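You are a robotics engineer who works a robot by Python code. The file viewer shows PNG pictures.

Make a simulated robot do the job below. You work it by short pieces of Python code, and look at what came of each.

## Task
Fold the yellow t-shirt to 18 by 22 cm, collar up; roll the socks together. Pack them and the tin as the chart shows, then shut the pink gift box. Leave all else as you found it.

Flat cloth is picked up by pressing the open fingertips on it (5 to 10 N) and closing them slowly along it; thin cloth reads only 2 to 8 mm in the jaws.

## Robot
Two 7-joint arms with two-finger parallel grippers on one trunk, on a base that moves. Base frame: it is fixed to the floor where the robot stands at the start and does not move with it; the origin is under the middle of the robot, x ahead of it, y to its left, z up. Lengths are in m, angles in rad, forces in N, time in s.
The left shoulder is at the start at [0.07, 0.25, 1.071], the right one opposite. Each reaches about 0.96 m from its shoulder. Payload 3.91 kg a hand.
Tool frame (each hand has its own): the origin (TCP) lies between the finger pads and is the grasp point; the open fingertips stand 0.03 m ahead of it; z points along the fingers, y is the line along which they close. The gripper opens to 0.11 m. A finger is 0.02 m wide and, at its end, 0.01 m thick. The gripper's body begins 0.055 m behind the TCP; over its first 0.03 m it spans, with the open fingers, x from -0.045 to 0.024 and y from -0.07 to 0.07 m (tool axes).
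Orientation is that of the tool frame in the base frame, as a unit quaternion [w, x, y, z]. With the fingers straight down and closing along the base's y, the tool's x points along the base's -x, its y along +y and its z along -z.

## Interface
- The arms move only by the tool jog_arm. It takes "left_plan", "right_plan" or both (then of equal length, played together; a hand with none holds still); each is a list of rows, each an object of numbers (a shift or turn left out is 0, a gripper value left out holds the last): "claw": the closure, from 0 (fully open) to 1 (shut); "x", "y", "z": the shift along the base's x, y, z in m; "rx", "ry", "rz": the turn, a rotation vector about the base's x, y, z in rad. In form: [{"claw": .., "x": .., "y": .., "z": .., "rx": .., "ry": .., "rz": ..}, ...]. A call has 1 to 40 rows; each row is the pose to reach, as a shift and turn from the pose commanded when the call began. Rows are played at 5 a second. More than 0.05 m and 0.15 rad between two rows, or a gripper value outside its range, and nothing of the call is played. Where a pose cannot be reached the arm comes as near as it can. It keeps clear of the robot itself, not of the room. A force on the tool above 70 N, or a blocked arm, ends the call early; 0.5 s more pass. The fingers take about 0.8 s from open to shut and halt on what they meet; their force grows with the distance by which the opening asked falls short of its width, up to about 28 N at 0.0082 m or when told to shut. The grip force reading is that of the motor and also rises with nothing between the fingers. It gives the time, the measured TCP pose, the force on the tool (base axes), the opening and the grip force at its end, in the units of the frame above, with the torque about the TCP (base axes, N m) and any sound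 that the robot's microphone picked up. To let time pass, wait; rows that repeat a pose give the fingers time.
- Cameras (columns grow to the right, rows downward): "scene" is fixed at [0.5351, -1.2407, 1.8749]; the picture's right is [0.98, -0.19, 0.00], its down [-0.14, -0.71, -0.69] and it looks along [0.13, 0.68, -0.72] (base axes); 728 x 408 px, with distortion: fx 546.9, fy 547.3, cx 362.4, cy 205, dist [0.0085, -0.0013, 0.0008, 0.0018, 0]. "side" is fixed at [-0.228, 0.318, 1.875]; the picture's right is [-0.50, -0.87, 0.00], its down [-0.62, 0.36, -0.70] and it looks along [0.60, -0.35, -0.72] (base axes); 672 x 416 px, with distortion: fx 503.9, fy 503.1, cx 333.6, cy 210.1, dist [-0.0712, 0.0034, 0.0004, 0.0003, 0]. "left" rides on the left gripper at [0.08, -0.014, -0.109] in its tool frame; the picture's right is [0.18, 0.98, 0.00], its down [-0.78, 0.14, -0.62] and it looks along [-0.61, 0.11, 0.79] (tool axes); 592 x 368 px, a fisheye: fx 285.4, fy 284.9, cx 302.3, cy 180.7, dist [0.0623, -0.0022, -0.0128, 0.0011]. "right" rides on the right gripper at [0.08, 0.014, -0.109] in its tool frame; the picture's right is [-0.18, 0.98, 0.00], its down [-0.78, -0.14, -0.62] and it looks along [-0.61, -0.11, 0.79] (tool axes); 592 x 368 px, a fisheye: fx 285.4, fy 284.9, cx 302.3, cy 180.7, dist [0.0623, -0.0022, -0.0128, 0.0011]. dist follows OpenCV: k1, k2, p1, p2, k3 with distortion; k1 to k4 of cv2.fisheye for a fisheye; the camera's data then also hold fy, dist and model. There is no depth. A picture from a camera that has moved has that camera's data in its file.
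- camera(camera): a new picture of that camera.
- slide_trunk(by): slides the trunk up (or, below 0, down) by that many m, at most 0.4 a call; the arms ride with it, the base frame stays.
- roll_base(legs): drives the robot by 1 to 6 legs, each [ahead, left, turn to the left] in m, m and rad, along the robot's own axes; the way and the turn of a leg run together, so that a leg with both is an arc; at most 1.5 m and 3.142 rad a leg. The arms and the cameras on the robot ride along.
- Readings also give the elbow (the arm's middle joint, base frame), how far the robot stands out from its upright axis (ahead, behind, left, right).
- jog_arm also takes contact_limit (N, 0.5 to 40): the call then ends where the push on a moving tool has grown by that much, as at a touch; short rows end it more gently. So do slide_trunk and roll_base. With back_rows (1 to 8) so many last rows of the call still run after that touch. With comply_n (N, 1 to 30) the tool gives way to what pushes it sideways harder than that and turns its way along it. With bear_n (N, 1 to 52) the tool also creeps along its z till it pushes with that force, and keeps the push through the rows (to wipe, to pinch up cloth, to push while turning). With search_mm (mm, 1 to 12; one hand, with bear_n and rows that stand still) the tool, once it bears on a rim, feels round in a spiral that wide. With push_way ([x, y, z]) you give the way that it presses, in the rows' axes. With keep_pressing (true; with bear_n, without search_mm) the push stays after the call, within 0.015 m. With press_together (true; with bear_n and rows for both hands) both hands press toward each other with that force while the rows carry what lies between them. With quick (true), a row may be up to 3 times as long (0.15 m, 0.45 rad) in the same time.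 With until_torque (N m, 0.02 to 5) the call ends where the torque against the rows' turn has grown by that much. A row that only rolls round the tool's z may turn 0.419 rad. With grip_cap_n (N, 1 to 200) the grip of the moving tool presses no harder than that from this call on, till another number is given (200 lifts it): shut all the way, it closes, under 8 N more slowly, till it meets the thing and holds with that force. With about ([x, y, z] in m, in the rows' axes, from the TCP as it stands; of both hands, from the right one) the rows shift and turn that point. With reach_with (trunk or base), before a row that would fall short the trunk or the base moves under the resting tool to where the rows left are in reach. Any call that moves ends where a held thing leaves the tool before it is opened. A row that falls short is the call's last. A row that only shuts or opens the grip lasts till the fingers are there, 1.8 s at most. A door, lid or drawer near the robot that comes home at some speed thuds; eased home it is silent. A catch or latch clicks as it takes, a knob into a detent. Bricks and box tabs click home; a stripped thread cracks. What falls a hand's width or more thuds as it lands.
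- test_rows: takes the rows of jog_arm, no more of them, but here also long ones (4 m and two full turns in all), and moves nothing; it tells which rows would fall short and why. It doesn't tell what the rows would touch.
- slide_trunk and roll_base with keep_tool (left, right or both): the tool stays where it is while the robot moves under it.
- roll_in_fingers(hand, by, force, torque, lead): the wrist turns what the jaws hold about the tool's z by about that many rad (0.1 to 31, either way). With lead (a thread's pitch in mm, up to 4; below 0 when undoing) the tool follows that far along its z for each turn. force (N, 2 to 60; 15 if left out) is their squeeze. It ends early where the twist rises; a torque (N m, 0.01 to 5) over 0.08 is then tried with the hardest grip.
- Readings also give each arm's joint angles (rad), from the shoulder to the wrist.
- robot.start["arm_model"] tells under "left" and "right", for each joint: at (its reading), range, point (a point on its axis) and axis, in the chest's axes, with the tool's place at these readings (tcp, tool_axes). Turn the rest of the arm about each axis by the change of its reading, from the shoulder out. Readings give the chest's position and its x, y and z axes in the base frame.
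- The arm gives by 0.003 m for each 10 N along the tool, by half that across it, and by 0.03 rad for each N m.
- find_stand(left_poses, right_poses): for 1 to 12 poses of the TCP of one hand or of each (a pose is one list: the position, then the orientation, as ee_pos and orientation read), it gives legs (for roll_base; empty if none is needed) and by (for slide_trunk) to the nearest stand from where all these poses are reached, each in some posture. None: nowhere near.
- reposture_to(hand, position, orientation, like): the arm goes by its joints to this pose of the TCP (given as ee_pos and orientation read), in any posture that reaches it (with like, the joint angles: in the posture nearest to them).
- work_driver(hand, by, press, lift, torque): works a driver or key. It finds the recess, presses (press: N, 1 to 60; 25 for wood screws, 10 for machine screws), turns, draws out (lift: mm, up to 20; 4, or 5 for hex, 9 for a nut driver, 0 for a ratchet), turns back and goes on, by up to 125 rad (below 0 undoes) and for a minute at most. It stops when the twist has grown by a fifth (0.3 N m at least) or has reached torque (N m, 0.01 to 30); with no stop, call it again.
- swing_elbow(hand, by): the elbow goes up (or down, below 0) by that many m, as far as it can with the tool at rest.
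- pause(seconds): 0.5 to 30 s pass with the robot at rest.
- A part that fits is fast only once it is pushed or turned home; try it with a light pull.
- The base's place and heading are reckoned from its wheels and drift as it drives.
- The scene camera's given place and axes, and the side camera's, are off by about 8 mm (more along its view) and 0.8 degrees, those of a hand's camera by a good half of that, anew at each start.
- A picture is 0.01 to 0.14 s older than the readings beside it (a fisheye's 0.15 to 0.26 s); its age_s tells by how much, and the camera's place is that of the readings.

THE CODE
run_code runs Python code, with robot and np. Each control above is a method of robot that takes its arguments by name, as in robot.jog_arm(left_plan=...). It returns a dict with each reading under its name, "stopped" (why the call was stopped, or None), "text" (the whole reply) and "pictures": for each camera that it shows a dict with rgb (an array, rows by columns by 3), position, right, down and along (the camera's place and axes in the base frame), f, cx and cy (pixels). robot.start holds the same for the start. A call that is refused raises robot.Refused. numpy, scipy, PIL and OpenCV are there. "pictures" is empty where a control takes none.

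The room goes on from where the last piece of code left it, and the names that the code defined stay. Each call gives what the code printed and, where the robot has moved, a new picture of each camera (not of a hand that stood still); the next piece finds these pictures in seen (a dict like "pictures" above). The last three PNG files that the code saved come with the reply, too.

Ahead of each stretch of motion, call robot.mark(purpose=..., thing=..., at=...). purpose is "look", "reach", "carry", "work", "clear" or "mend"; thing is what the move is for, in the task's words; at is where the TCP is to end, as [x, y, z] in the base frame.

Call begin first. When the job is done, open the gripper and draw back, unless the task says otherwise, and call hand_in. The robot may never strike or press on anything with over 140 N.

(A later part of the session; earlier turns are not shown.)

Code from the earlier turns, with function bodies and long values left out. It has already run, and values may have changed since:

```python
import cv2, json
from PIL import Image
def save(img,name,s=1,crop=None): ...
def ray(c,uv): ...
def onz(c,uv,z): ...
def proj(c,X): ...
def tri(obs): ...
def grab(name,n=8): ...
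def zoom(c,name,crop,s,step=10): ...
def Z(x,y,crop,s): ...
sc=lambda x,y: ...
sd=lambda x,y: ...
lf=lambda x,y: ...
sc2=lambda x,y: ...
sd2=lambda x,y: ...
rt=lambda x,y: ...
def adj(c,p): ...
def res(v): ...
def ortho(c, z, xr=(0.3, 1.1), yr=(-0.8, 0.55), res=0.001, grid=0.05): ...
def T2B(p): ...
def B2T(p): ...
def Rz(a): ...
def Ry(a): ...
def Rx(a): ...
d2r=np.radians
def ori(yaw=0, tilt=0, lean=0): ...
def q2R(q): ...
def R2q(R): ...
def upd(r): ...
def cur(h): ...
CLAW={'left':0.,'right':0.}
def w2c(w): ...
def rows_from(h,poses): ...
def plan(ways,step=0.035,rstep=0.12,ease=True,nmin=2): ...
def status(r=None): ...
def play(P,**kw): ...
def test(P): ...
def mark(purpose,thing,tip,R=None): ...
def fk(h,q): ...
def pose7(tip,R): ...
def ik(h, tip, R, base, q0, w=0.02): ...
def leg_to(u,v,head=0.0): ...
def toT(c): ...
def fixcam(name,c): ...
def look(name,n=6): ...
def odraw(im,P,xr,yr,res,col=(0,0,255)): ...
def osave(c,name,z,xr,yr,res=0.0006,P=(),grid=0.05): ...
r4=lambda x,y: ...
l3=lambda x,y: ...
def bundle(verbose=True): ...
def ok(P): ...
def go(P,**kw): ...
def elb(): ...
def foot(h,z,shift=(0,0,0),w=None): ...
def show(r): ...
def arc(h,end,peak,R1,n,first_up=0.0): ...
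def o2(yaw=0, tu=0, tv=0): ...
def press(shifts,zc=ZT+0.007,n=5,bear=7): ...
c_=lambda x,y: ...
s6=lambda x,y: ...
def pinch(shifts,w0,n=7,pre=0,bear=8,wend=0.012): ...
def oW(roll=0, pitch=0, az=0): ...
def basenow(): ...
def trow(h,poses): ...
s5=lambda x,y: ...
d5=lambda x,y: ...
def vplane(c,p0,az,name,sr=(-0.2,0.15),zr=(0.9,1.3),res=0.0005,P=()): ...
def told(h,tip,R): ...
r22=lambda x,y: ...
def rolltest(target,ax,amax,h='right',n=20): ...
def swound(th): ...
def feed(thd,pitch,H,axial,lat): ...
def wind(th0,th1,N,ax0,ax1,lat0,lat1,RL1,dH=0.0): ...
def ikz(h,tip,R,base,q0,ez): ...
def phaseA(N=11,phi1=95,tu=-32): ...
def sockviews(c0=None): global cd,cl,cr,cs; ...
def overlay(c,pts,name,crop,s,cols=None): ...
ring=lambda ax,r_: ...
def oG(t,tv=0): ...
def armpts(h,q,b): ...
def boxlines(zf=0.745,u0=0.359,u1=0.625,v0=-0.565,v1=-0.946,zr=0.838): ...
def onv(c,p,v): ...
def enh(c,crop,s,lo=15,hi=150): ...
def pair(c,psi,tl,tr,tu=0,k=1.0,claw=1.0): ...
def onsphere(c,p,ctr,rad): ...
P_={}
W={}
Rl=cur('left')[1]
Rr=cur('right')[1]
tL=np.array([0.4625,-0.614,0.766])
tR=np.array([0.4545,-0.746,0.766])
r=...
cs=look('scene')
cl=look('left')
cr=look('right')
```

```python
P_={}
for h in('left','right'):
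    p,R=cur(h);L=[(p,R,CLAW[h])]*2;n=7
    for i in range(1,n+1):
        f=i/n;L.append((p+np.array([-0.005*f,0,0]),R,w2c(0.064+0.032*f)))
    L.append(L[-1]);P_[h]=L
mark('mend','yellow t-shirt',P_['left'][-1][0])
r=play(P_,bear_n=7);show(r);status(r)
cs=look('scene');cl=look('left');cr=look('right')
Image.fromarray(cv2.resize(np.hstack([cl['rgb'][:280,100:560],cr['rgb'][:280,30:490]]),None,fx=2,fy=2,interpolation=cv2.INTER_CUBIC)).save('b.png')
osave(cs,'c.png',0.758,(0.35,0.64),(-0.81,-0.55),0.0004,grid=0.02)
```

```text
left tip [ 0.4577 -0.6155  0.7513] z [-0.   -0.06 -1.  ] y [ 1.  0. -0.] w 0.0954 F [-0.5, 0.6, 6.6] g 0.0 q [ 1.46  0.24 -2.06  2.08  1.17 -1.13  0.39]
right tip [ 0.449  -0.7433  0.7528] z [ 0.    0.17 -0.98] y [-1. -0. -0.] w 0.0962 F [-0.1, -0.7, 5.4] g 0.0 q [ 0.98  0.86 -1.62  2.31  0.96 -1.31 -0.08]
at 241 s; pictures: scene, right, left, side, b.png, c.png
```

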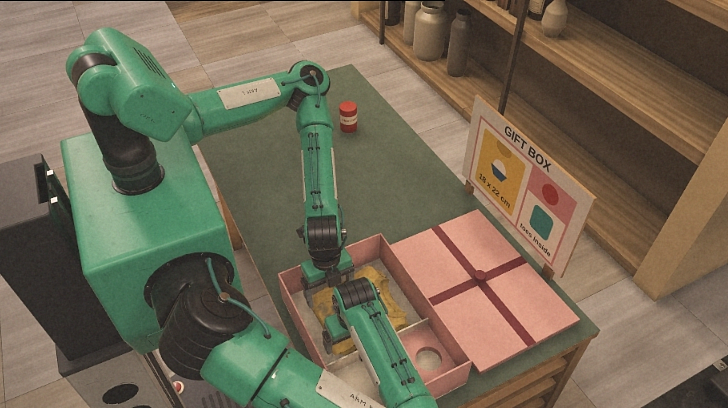

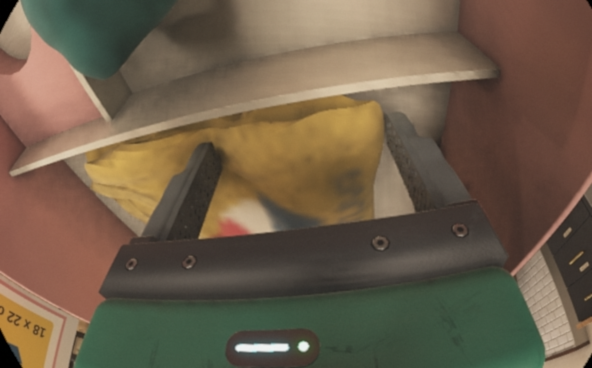

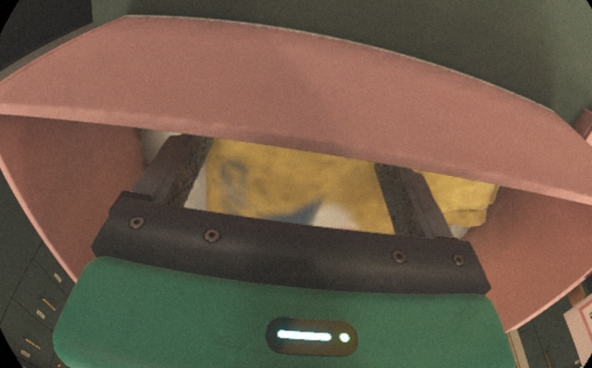

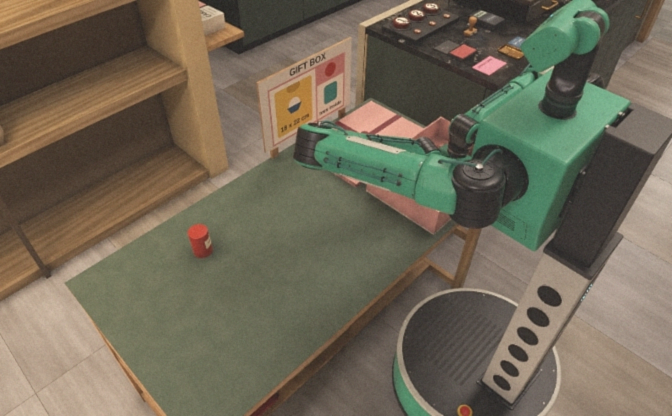

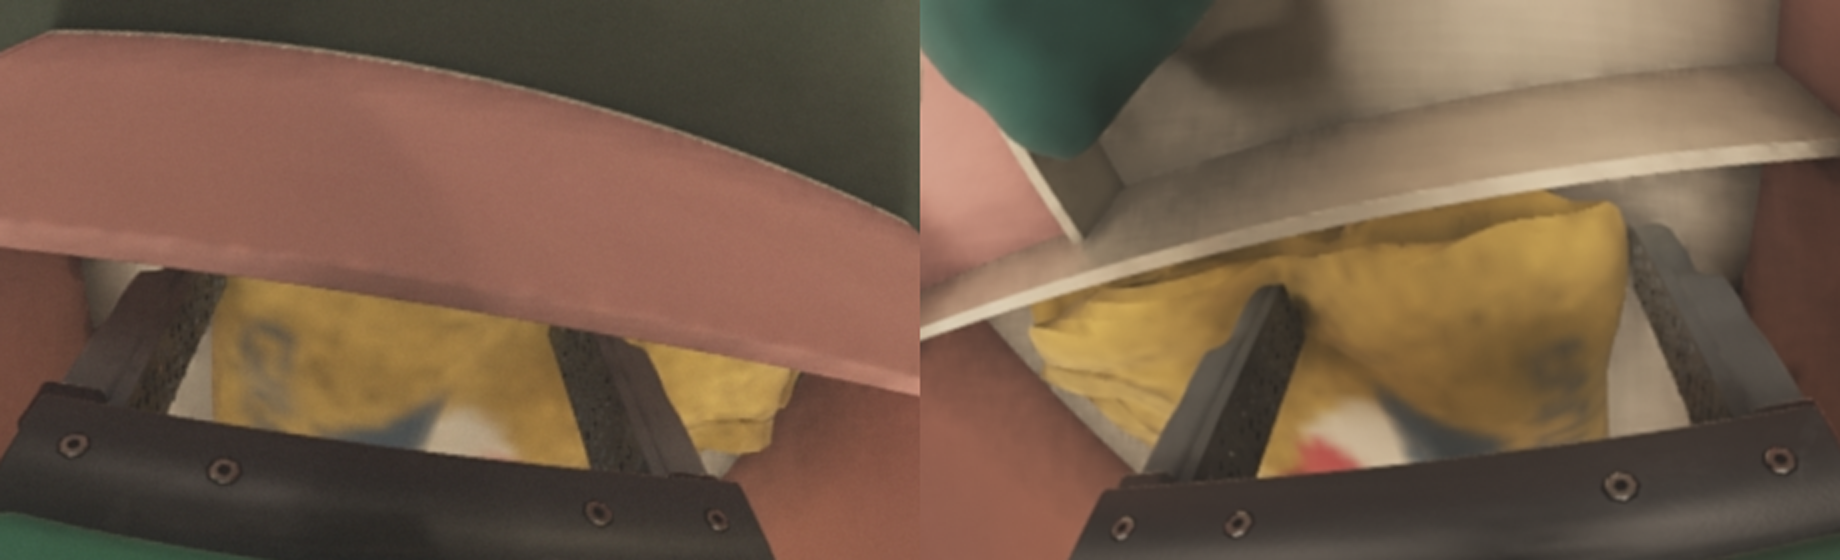

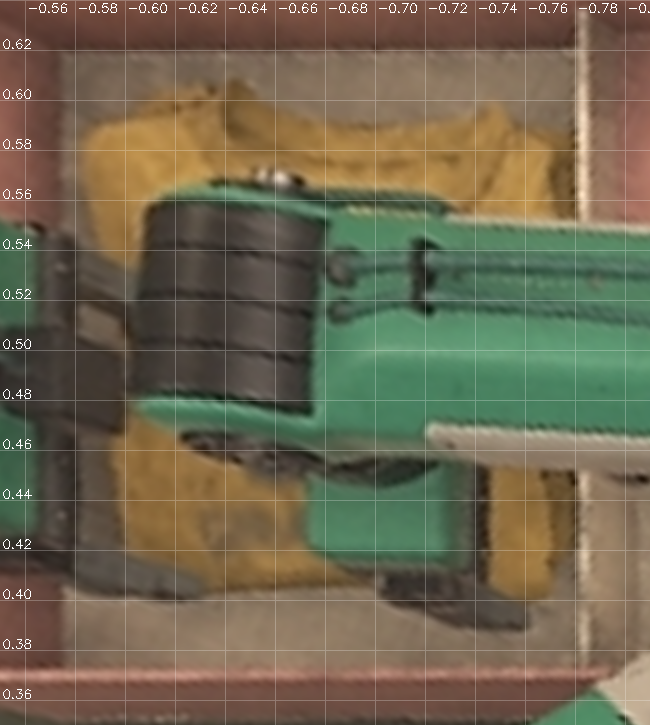

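```python
pl,Rl=cur('left');pr_,Rr=cur('right')
WL=[(pl+np.array([0.002,0,0.05]),Rl,None),((0.475,-0.61,0.865),o2(-100,-3,-5),None),((0.545,-0.625,0.885),o2(-140,-9,-4),None),((0.585,-0.68,0.875),o2(-180,-10,0),w2c(0.10))]
WR=[(pr_+np.array([0.002,0,0.05]),Rr,None),((0.445,-0.75,0.865),o2(80,0,9),None),((0.43,-0.735,0.885),o2(40,0,6),None),((0.425,-0.68,0.875),o2(0,-2,0),w2c(0.10))]
P_=plan({'left':WL,'right':WR},step=0.03,rstep=0.12);print(len(P_['left']))
mark('mend','yellow t-shirt',WL[-1][0])
r=go(P_);status(r);elb()
cs=look('scene');cd=look('side');cl=look('left');cr=look('right')
osave(cr,'a.png',0.762,(0.35,0.64),(-0.81,-0.55),0.0004,grid=0.02)
osave(cl,'b.png',0.762,(0.35,0.64),(-0.81,-0.55),0.0004,grid=0.02)
osave(cs,'c.png',0.762,(0.35,0.64),(-0.81,-0.55),0.0004,grid=0.02)
```

```text
17
  > left joints allow a turn about the tool's z of: [1.222, -5.236]
  > right joints allow a turn about the tool's z of: [1.222, -4.887]
left tip [ 0.5848 -0.6796  0.8728] z [-0.18  0.01 -0.98] y [-0.   -1.   -0.01] w 0.0985 F [0.3, 0.8, 0.1] g 0.0 q [ 1.58  0.14 -1.79  1.63  1.74 -1.38 -1.68]
right tip [ 0.4252 -0.6798  0.8726] z [-0.03  0.01 -1.  ] y [-0.    1.    0.01] w 0.0993 F [0.5, -0.2, 0.1] g 0.0 q [ 1.19  0.52 -1.49  2.4   1.28 -1.72  1.83]
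elbows [ 0.5747 -0.319   1.171 ] [ 0.5063 -1.0371  1.0401] chest z 1.1716
at 245 s; pictures: scene, right, left, side, a.png, b.png, c.png
```

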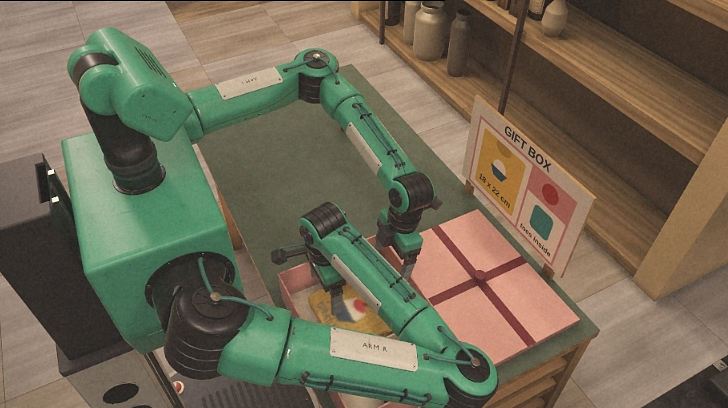

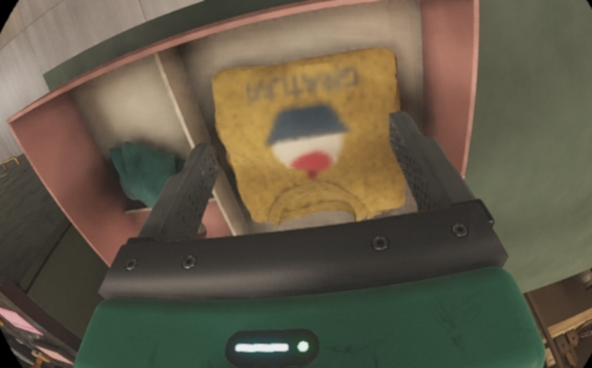

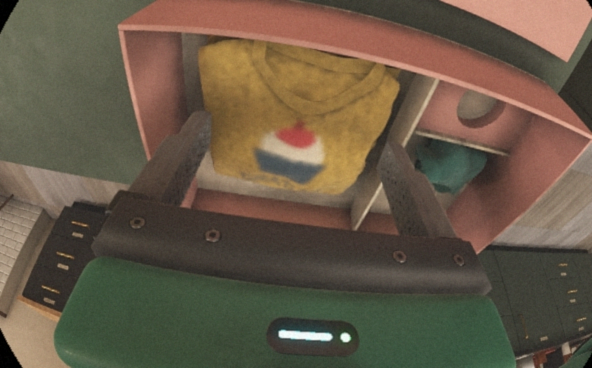

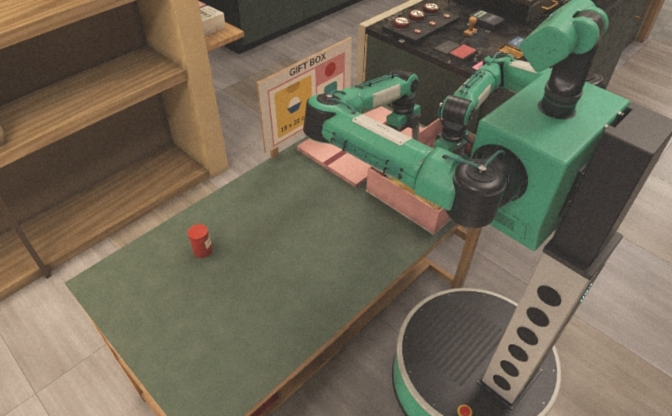

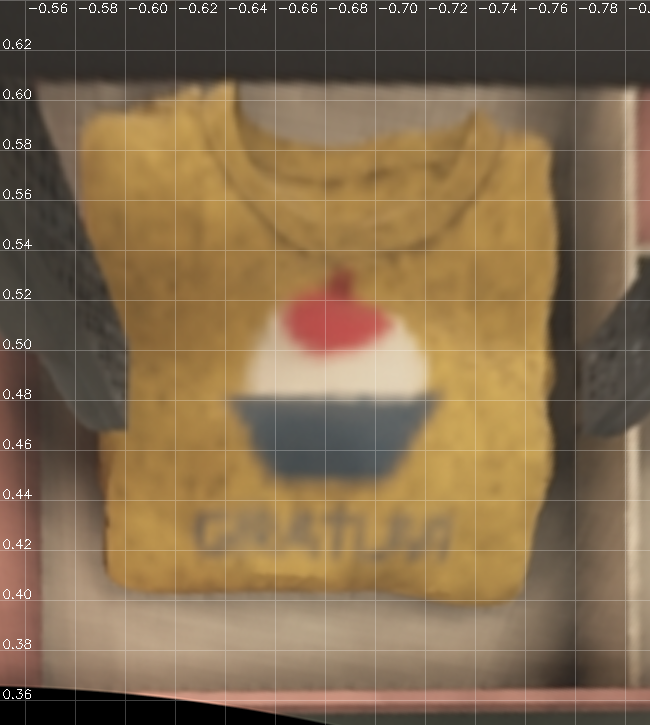

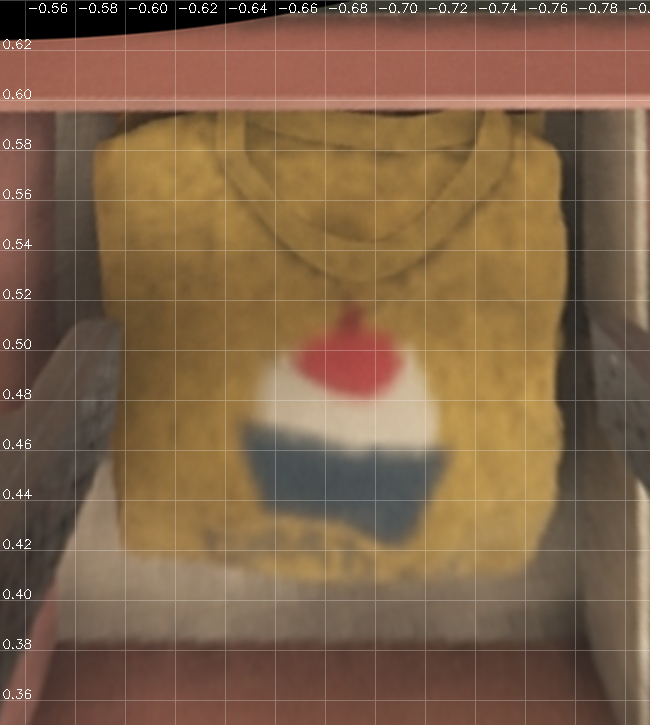

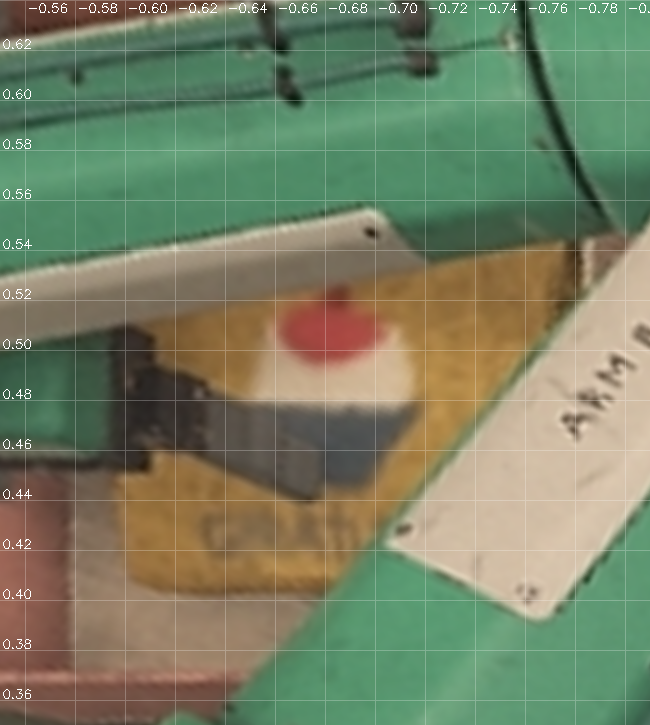

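```python
RLq=o2(-180,-9,0);RRq=o2(0,-2,0)
tL=np.array([0.556,-0.68,0.770]);tR=np.array([0.425,-0.68,0.770])
r=go(plan({'left':[(tL+np.array([0.008,0,0.04]),RLq,None),(tL,RLq,None)],'right':[(tR+np.array([0,0,0.04]),RRq,None),(tR,RRq,None)]},step=0.022))
if r is not None:
    r=press({'left':(0,0,0),'right':(0,0,0)},zc=0.758,n=6,bear=6)
cs=look('scene');cl=look('left');cr=look('right')
Image.fromarray(cv2.resize(np.hstack([cl['rgb'][:280,80:540],cr['rgb'][:280,60:520]]),None,fx=2,fy=2,interpolation=cv2.INTER_CUBIC)).save('b.png')
osave(cs,'c.png',0.758,(0.35,0.64),(-0.81,-0.55),0.0004,grid=0.02)
```

```text
> left joints allow a turn about the tool's z of: [1.222, -4.887]
  > right joints allow a turn about the tool's z of: [1.571, -5.236]
left tip [ 0.5534 -0.6794  0.7515] z [-0.16 -0.   -0.99] y [-0. -1.  0.] w 0.0985 F [1.7, 0.4, 6.7] g 0.0 q [ 1.41  0.11 -1.92  1.62  1.55 -1.22 -1.63]
right tip [ 0.4242 -0.6796  0.7535] z [-0.04 -0.   -1.  ] y [-0.  1. -0.] w 0.0993 F [0.9, -0.3, 3.7] g 0.1 q [ 1.02  0.54 -1.67  2.25  1.   -1.58  1.73]
at 249 s; pictures: scene, right, left, side, b.png, c.png
```

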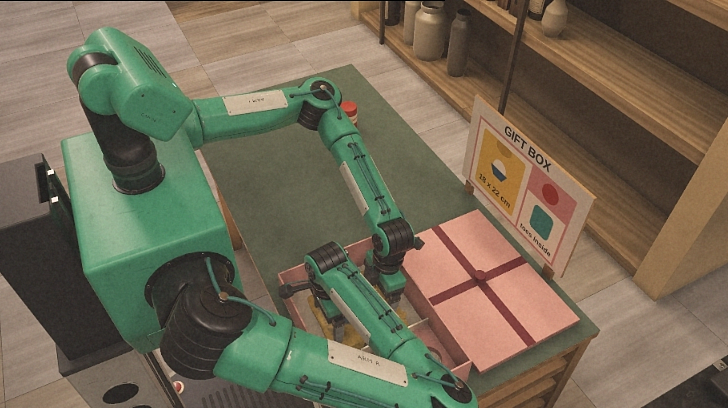

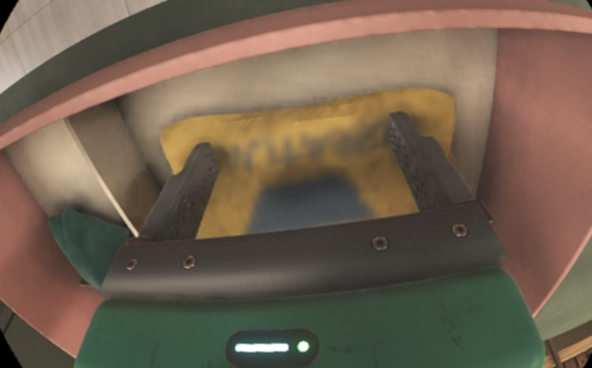

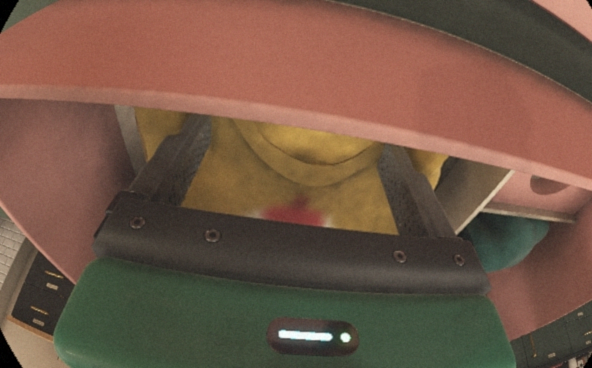

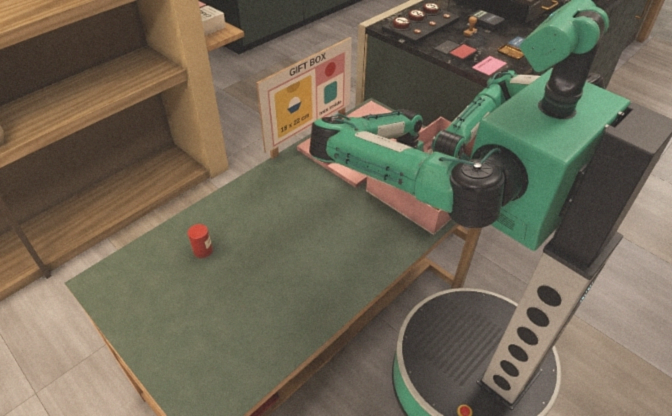

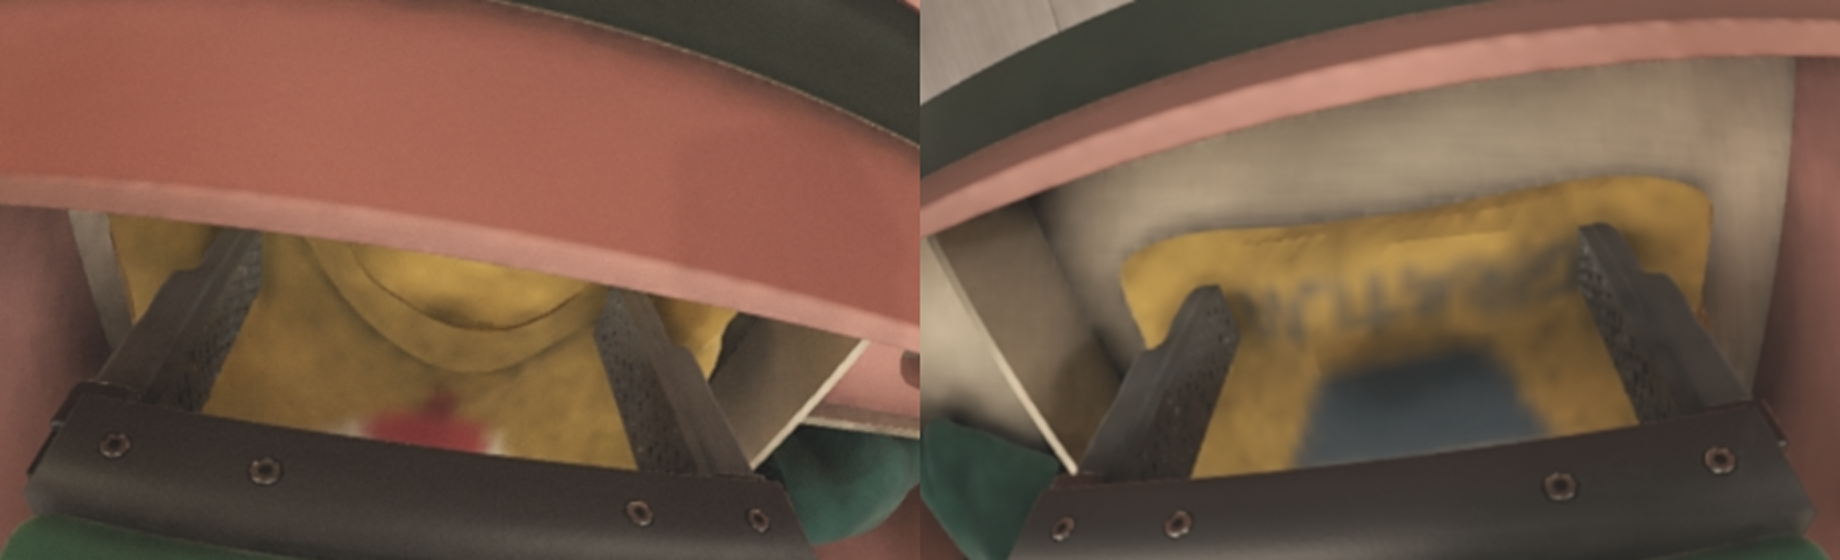

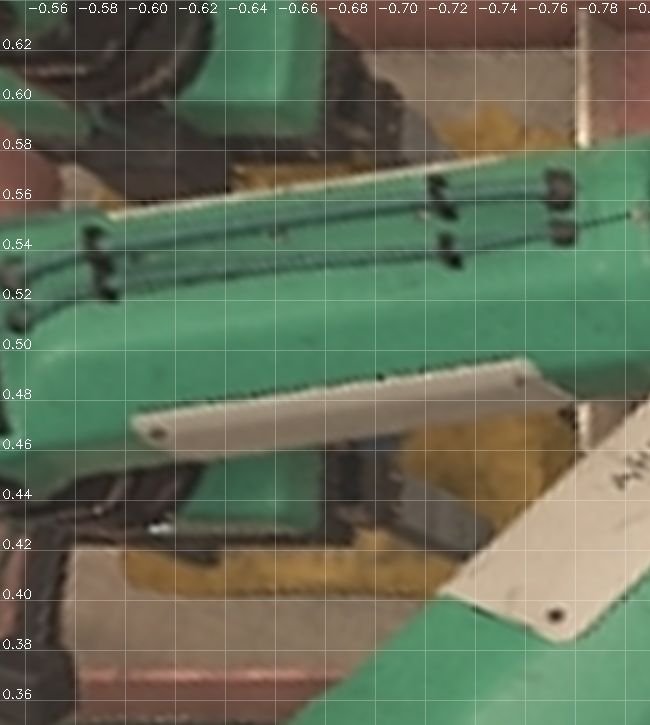

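```python
P_={}
for h,d in(('left',0.003),('right',-0.021)):
    p,R=cur(h);n=7
    P_[h]=[(p,R,None)]+[(p+np.array([d*i/n,0,0]),R,None) for i in range(1,n+1)]+[(p+np.array([d,0,0]),R,None)]*2
mark('mend','yellow t-shirt',P_['right'][-1][0])
r=play(P_,bear_n=6);show(r);status(r);elb()
cs=look('scene');cl=look('left');cr=look('right')
Image.fromarray(cv2.resize(np.hstack([cl['rgb'][:280,80:540],cr['rgb'][:280,60:520]]),None,fx=2,fy=2,interpolation=cv2.INTER_CUBIC)).save('b.png')
osave(cs,'c.png',0.758,(0.35,0.64),(-0.81,-0.55),0.0004,grid=0.02)
osave(cr,'a.png',0.758,(0.35,0.52),(-0.81,-0.55),0.0004,grid=0.02)
```

```text
left tip [ 0.5549 -0.6797  0.7511] z [-0.16 -0.   -0.99] y [-0. -1.  0.] w 0.0985 F [-3.4, -0.6, 7.7] g 0.1 q [ 1.41  0.1  -1.92  1.62  1.55 -1.22 -1.63]
right tip [ 0.404  -0.68    0.7525] z [-0.04 -0.   -1.  ] y [-0.  1. -0.] w 0.0993 F [2.8, 0.9, 4.6] g 0.0 q [ 0.99  0.54 -1.69  2.29  0.96 -1.59  1.77]
elbows [ 0.5691 -0.3312  1.102 ] [ 0.4698 -1.0414  0.976 ] chest z 1.172
at 251 s; pictures: scene, right, side, b.png, c.png, a.png
```

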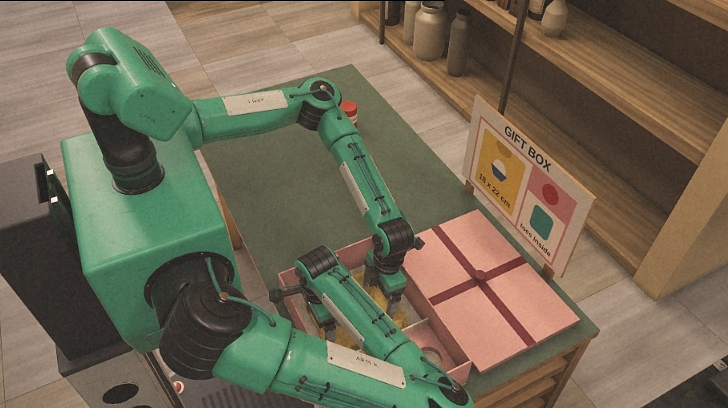

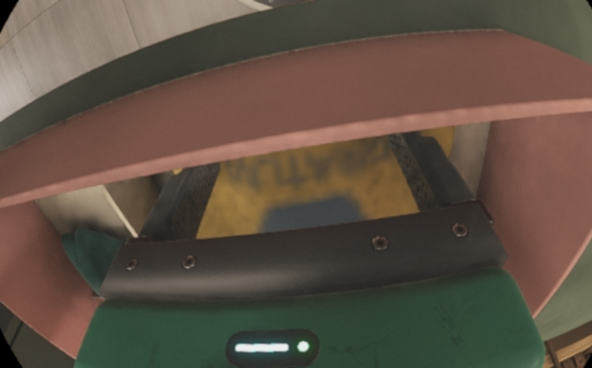

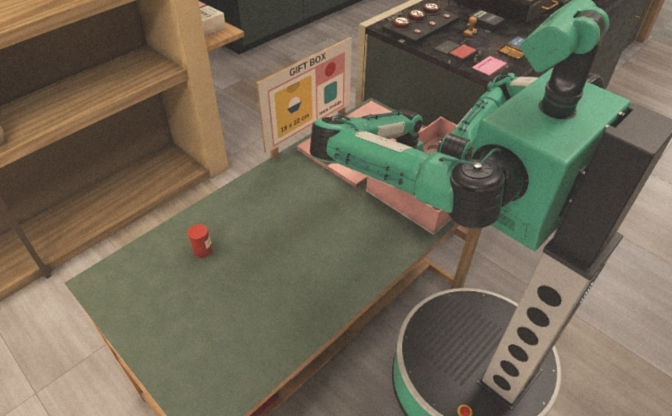

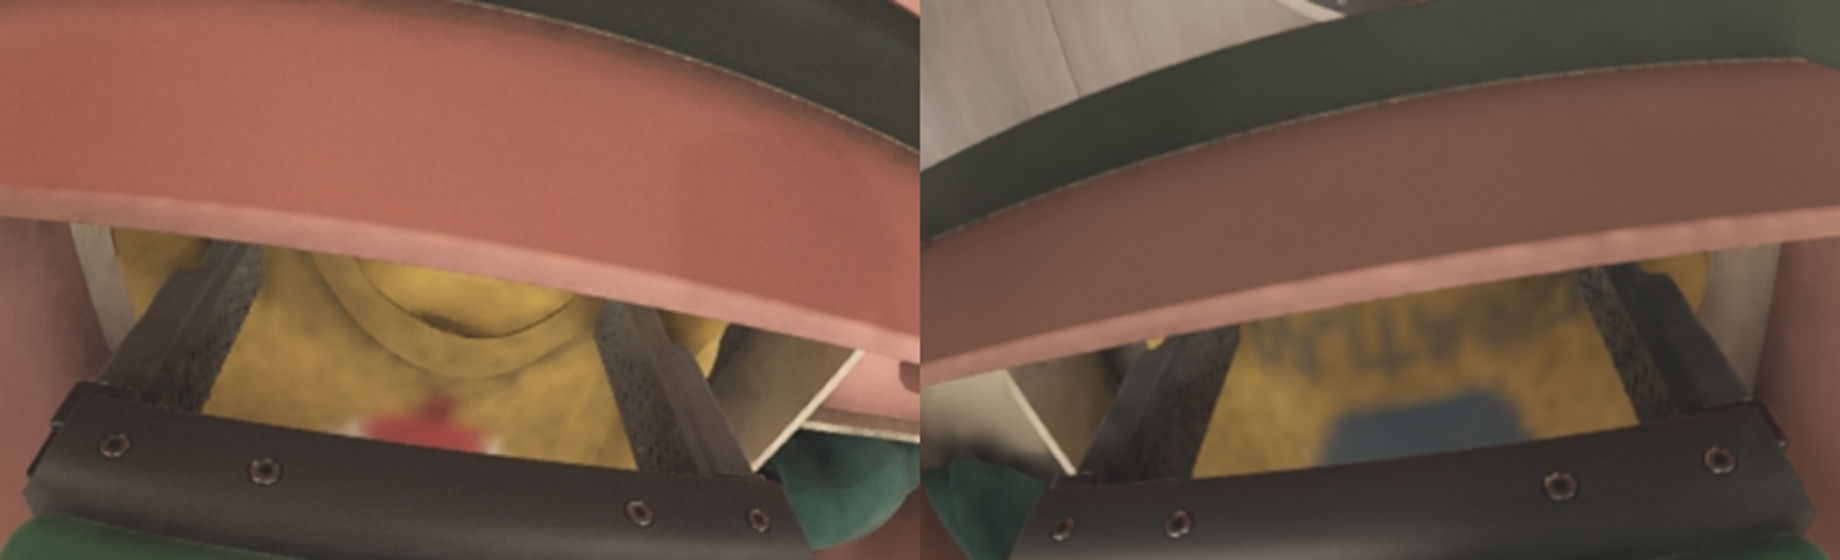

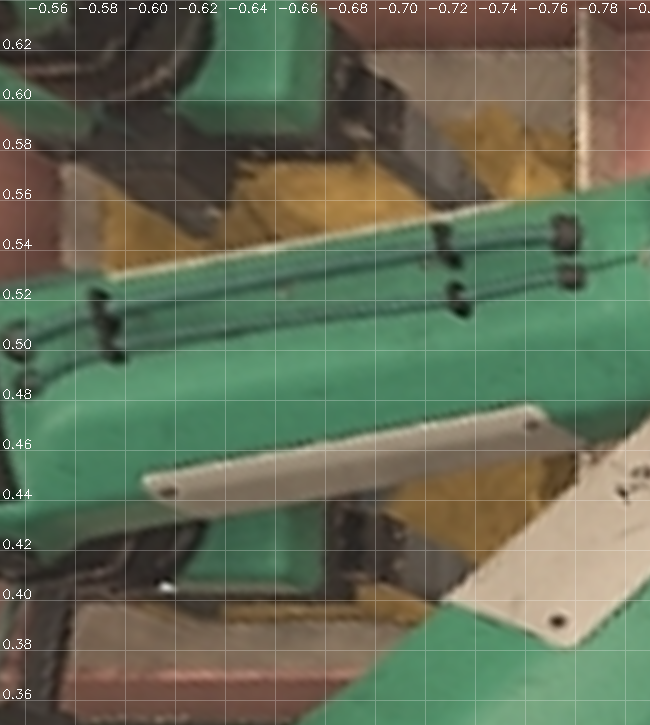

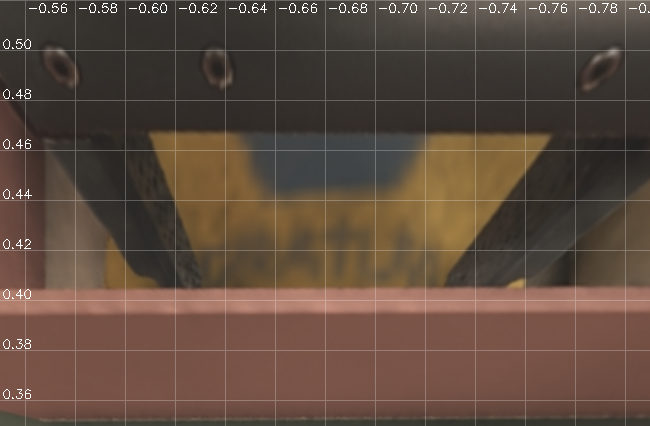

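```python
pl,Rl=cur('left');pr_,Rr=cur('right')
WL=[(pl+np.array([0.0,0,0.03]),Rl,None),((0.56,-0.672,0.85),Rl,None),((0.575,-0.63,0.91),o2(-172,-6,0),None)]
WR=[(pr_+np.array([0.002,0,0.03]),Rr,None),((0.42,-0.685,0.85),Rr,None),((0.445,-0.72,0.91),o2(0,0,0),None)]
mark('clear','yellow t-shirt',WL[-1][0])
r=go(plan({'left':WL,'right':WR},step=0.028,rstep=0.12));status(r);elb()
cs=look('scene');cd=look('side');cl=look('left',10);cr=look('right',10)
osave(cr,'a.png',0.760,(0.35,0.64),(-0.81,-0.55),0.0004,grid=0.02)
osave(cl,'b.png',0.760,(0.35,0.64),(-0.81,-0.55),0.0004,grid=0.02)
Image.fromarray(enh(cl,(190,30,500,220),4,10,190)).save('c.png')
```

```text
> left joints allow a turn about the tool's z of: [1.396, -5.061]
  > right joints allow a turn about the tool's z of: [1.222, -4.712]
left tip [ 0.576  -0.6297  0.9086] z [-0.11  0.   -0.99] y [ 0.14 -0.99 -0.02] w 0.0985 F [0.3, 0.5, -0.2] g 0.0 q [ 1.65  0.28 -1.77  1.82  1.7  -1.39 -1.48]
right tip [ 0.4447 -0.7204  0.9081] z [ 0.  0. -1.] y [-0.  1.  0.] w 0.0993 F [0.4, 0.0, 0.0] g 0.0 q [ 1.24  0.65 -1.4   2.44  1.37 -1.75  1.75]
elbows [ 0.5649 -0.2646  1.1979] [ 0.4895 -1.0791  1.0667] chest z 1.1717
at 253 s; pictures: scene, right, left, side, a.png, b.png, c.png
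```

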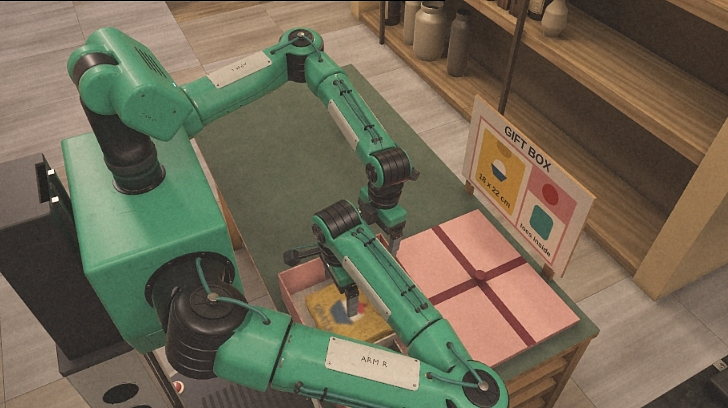

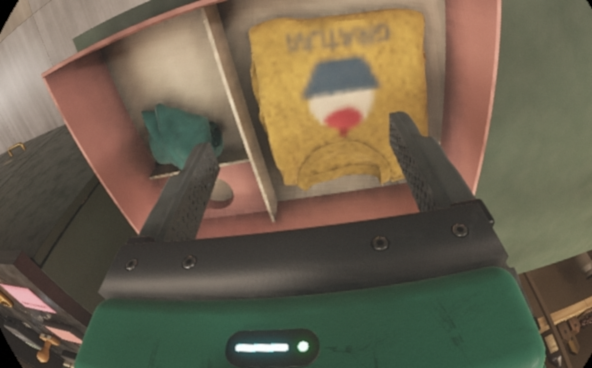

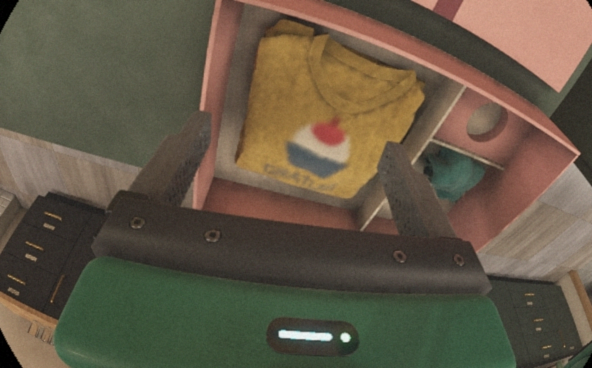

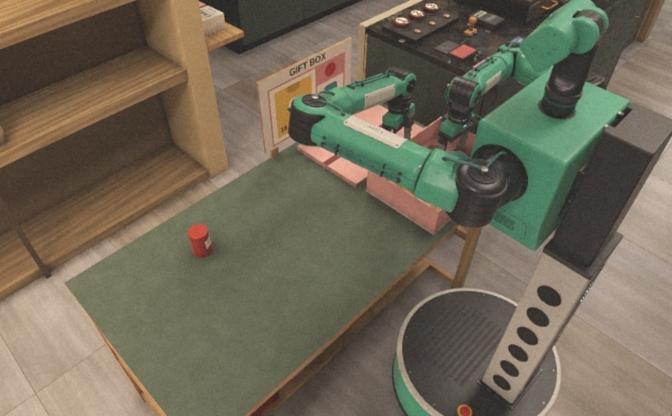

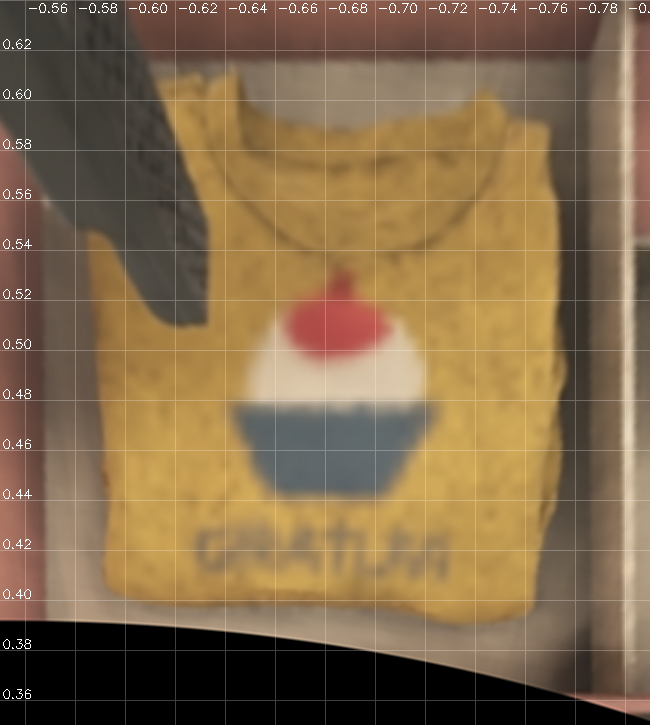

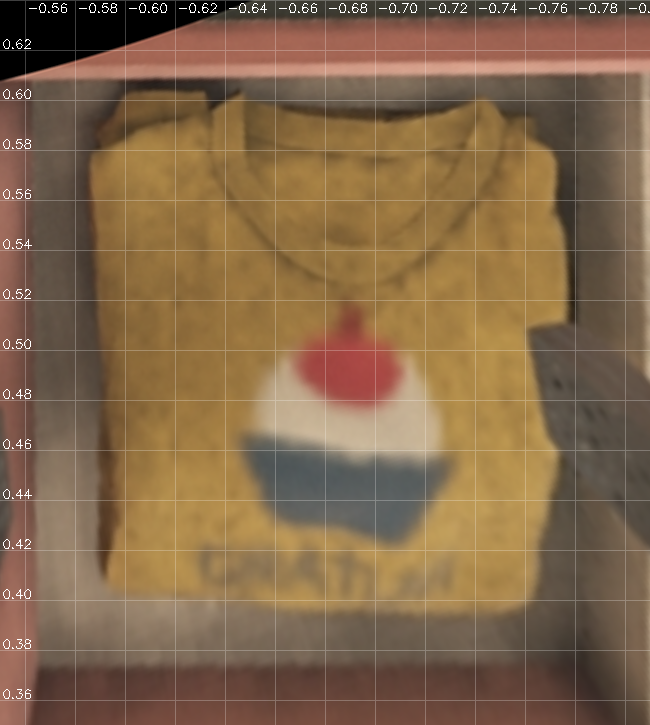

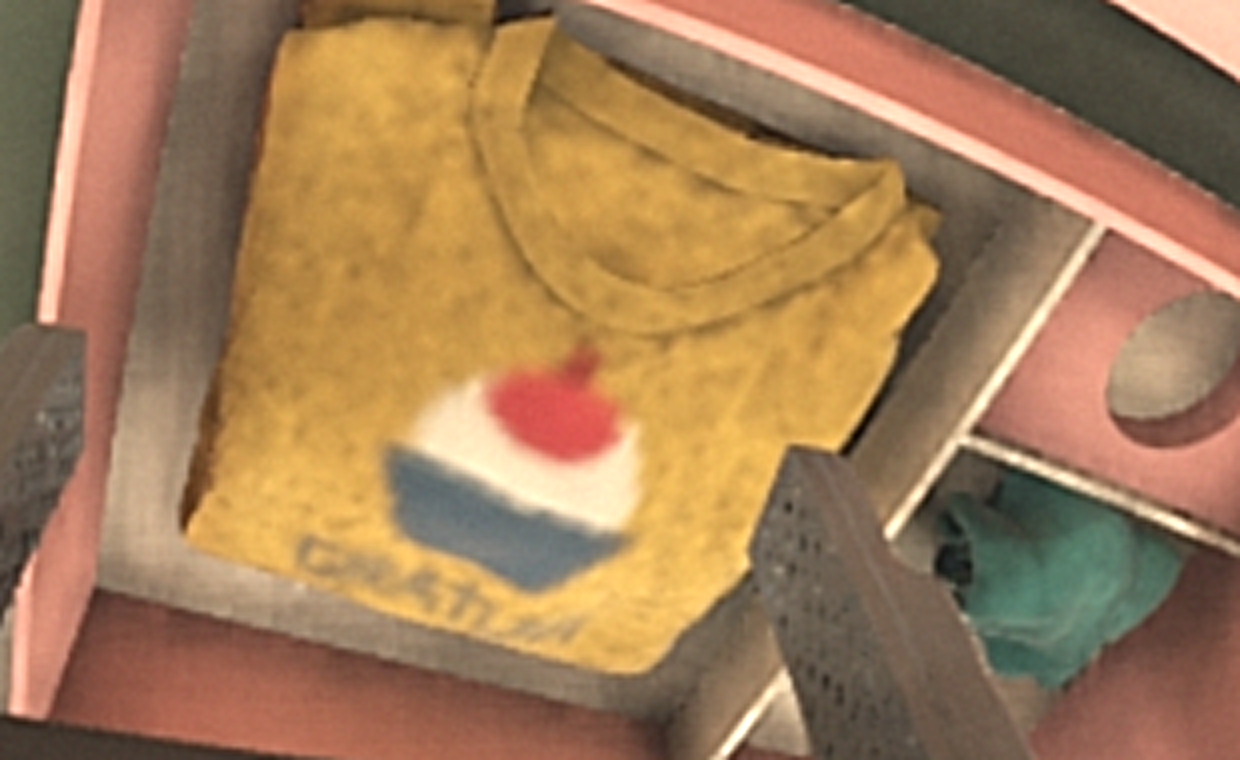

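```python
RTin=o2(-20,0,0);TIN=np.array([0.794,-0.033,0.8255])
WL=[((0.63,-0.45,0.94),o2(-125,-2,0),None),((0.74,-0.16,0.93),o2(-50,0,0),w2c(0.085)),((0.794,-0.033,0.872),RTin,None)]
WR=[((0.49,-0.83,0.97),o2(0,0,0),None),((0.60,-1.0,1.03),o2(0,3,0),w2c(0.07)),((0.64,-1.045,1.04),o2(0,3,0),w2c(0.06))]
P_=plan({'left':WL,'right':WR},step=0.042,rstep=0.13);print(len(P_['left']))
mark('reach','tin',(0.794,-0.033,0.785),RTin)
r=go(P_);status(r);elb()
cs=look('scene',10);cd=look('side');cl=look('left');cr=look('right')
circ=lambda c,r_,z:[(c[0]+r_*np.cos(a),c[1]+r_*np.sin(a),z) for a in np.linspace(0,2*np.pi,40)]
osave(cl,'a.png',0.8255,(0.73,0.86),(-0.10,0.03),0.0002,grid=0.01,P=[TIN])
osave(cs,'b.png',0.760,(0.35,0.64),(-0.81,-0.55),0.0004,grid=0.02)
overlay(cr,boxlines(),'c.png',(250,0,592,200),3)
```

```text
22
  > left joints allow a turn about the tool's z of: [2.618, -3.316]
  > right joints allow a turn about the tool's z of: [2.269, -3.491]
left tip [ 0.7935 -0.0337  0.871 ] z [-0.    0.01 -1.  ] y [0.34 0.94 0.  ] w 0.0866 F [0.5, 0.6, 0.2] g 0.0 q [ 1.63  0.93 -1.92  0.98  1.77 -1.34 -0.33]
right tip [ 0.6397 -1.0436  1.0399] z [ 0.05 -0.   -1.  ] y [-0.  1. -0.] w 0.0611 F [0.4, -0.1, -0.1] g 0.1 q [ 1.42  1.23 -1.14  1.85  1.57 -1.82  0.6 ]
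elbows [ 0.4314 -0.0462  1.1761] [ 0.323  -1.226   1.1548] chest z 1.1687
at 259 s; pictures: scene, right, left, side, a.png, b.png, c.png
```

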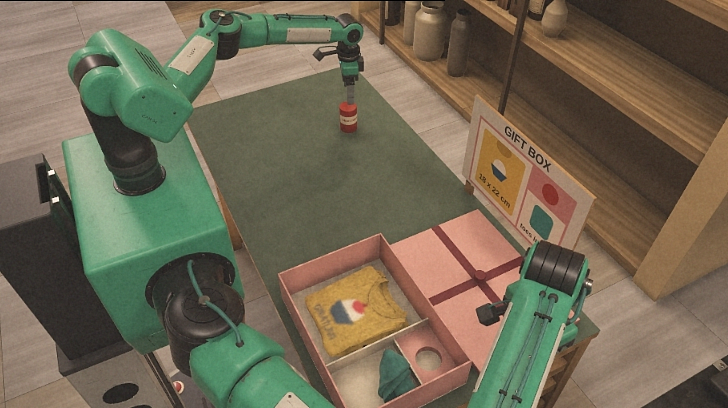

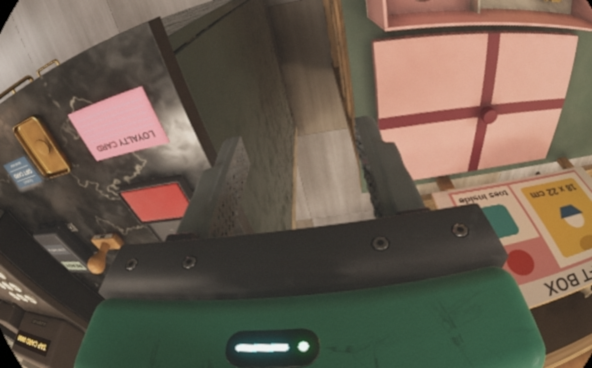

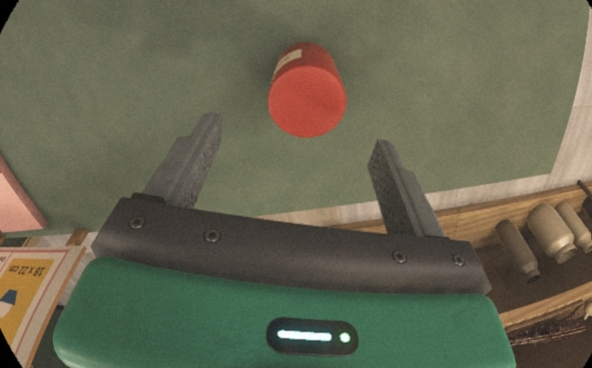

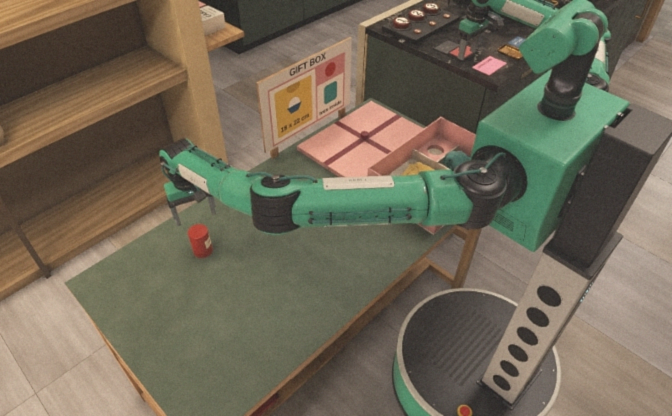

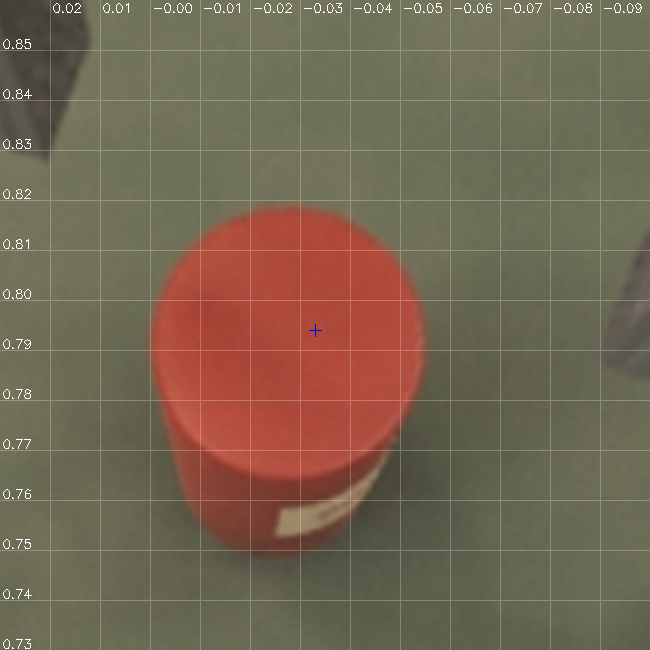

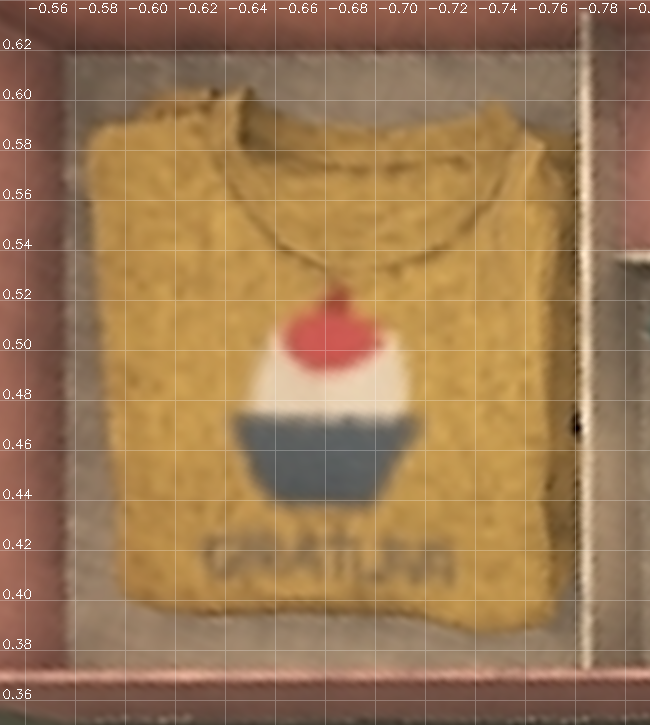

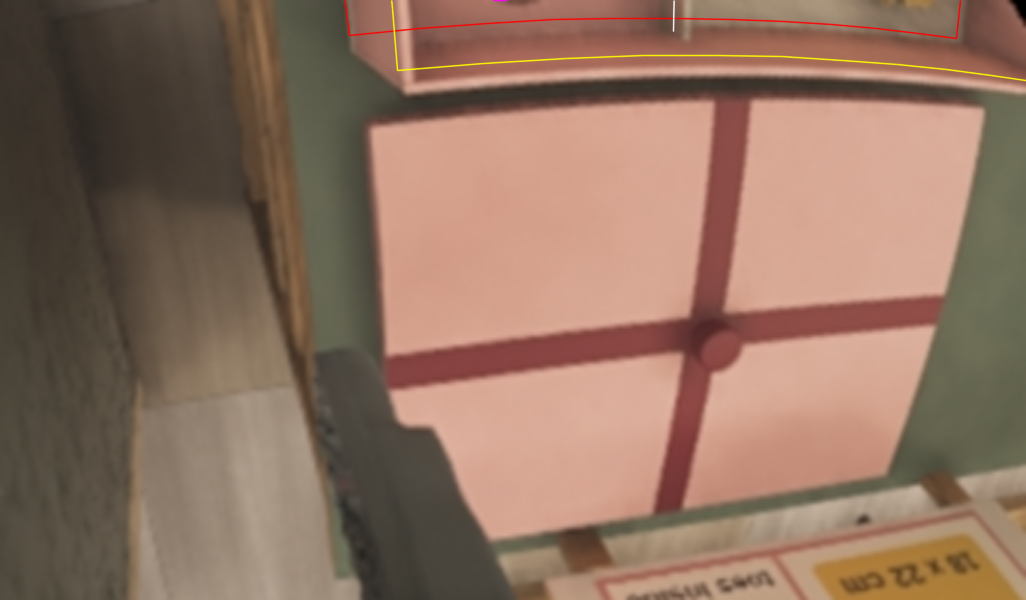

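```python
tg=np.array([0.7917,-0.0278,0.787])
P_=plan({'left':[((tg[0],tg[1],0.835),RTin,w2c(0.078)),(tg,RTin,w2c(0.072))]},step=0.022)
P_['left']+=[(tg,RTin,w2c(0.060)),(tg,RTin,w2c(0.052)),(tg,RTin,w2c(0.044)),(tg,RTin,w2c(0.044))]
r=go(P_);status(r)
cl=look('left');pl,Rl=cur('left')
osave(cl,'a.png',0.8255,(0.73,0.86),(-0.10,0.03),0.0002,grid=0.01,P=[(pl[0],pl[1],0.8255)])
```

```text
> left joints allow a turn about the tool's z of: [2.618, -3.491]
left tip [ 0.7918 -0.0273  0.7869] z [ 0. -0. -1.] y [ 0.34  0.94 -0.  ] w 0.0554 F [0.6, 1.1, 0.9] g 27.6 q [ 1.47  0.88 -1.91  0.87  1.8  -1.2  -0.39]
right tip [ 0.6397 -1.0436  1.0399] z [ 0.05 -0.   -1.  ] y [-0.  1. -0.] w 0.0611 F [0.4, -0.1, 0.1] g 0.1 q [ 1.42  1.24 -1.14  1.85  1.57 -1.82  0.6 ]
at 262 s; pictures: scene, left, side, a.png
```

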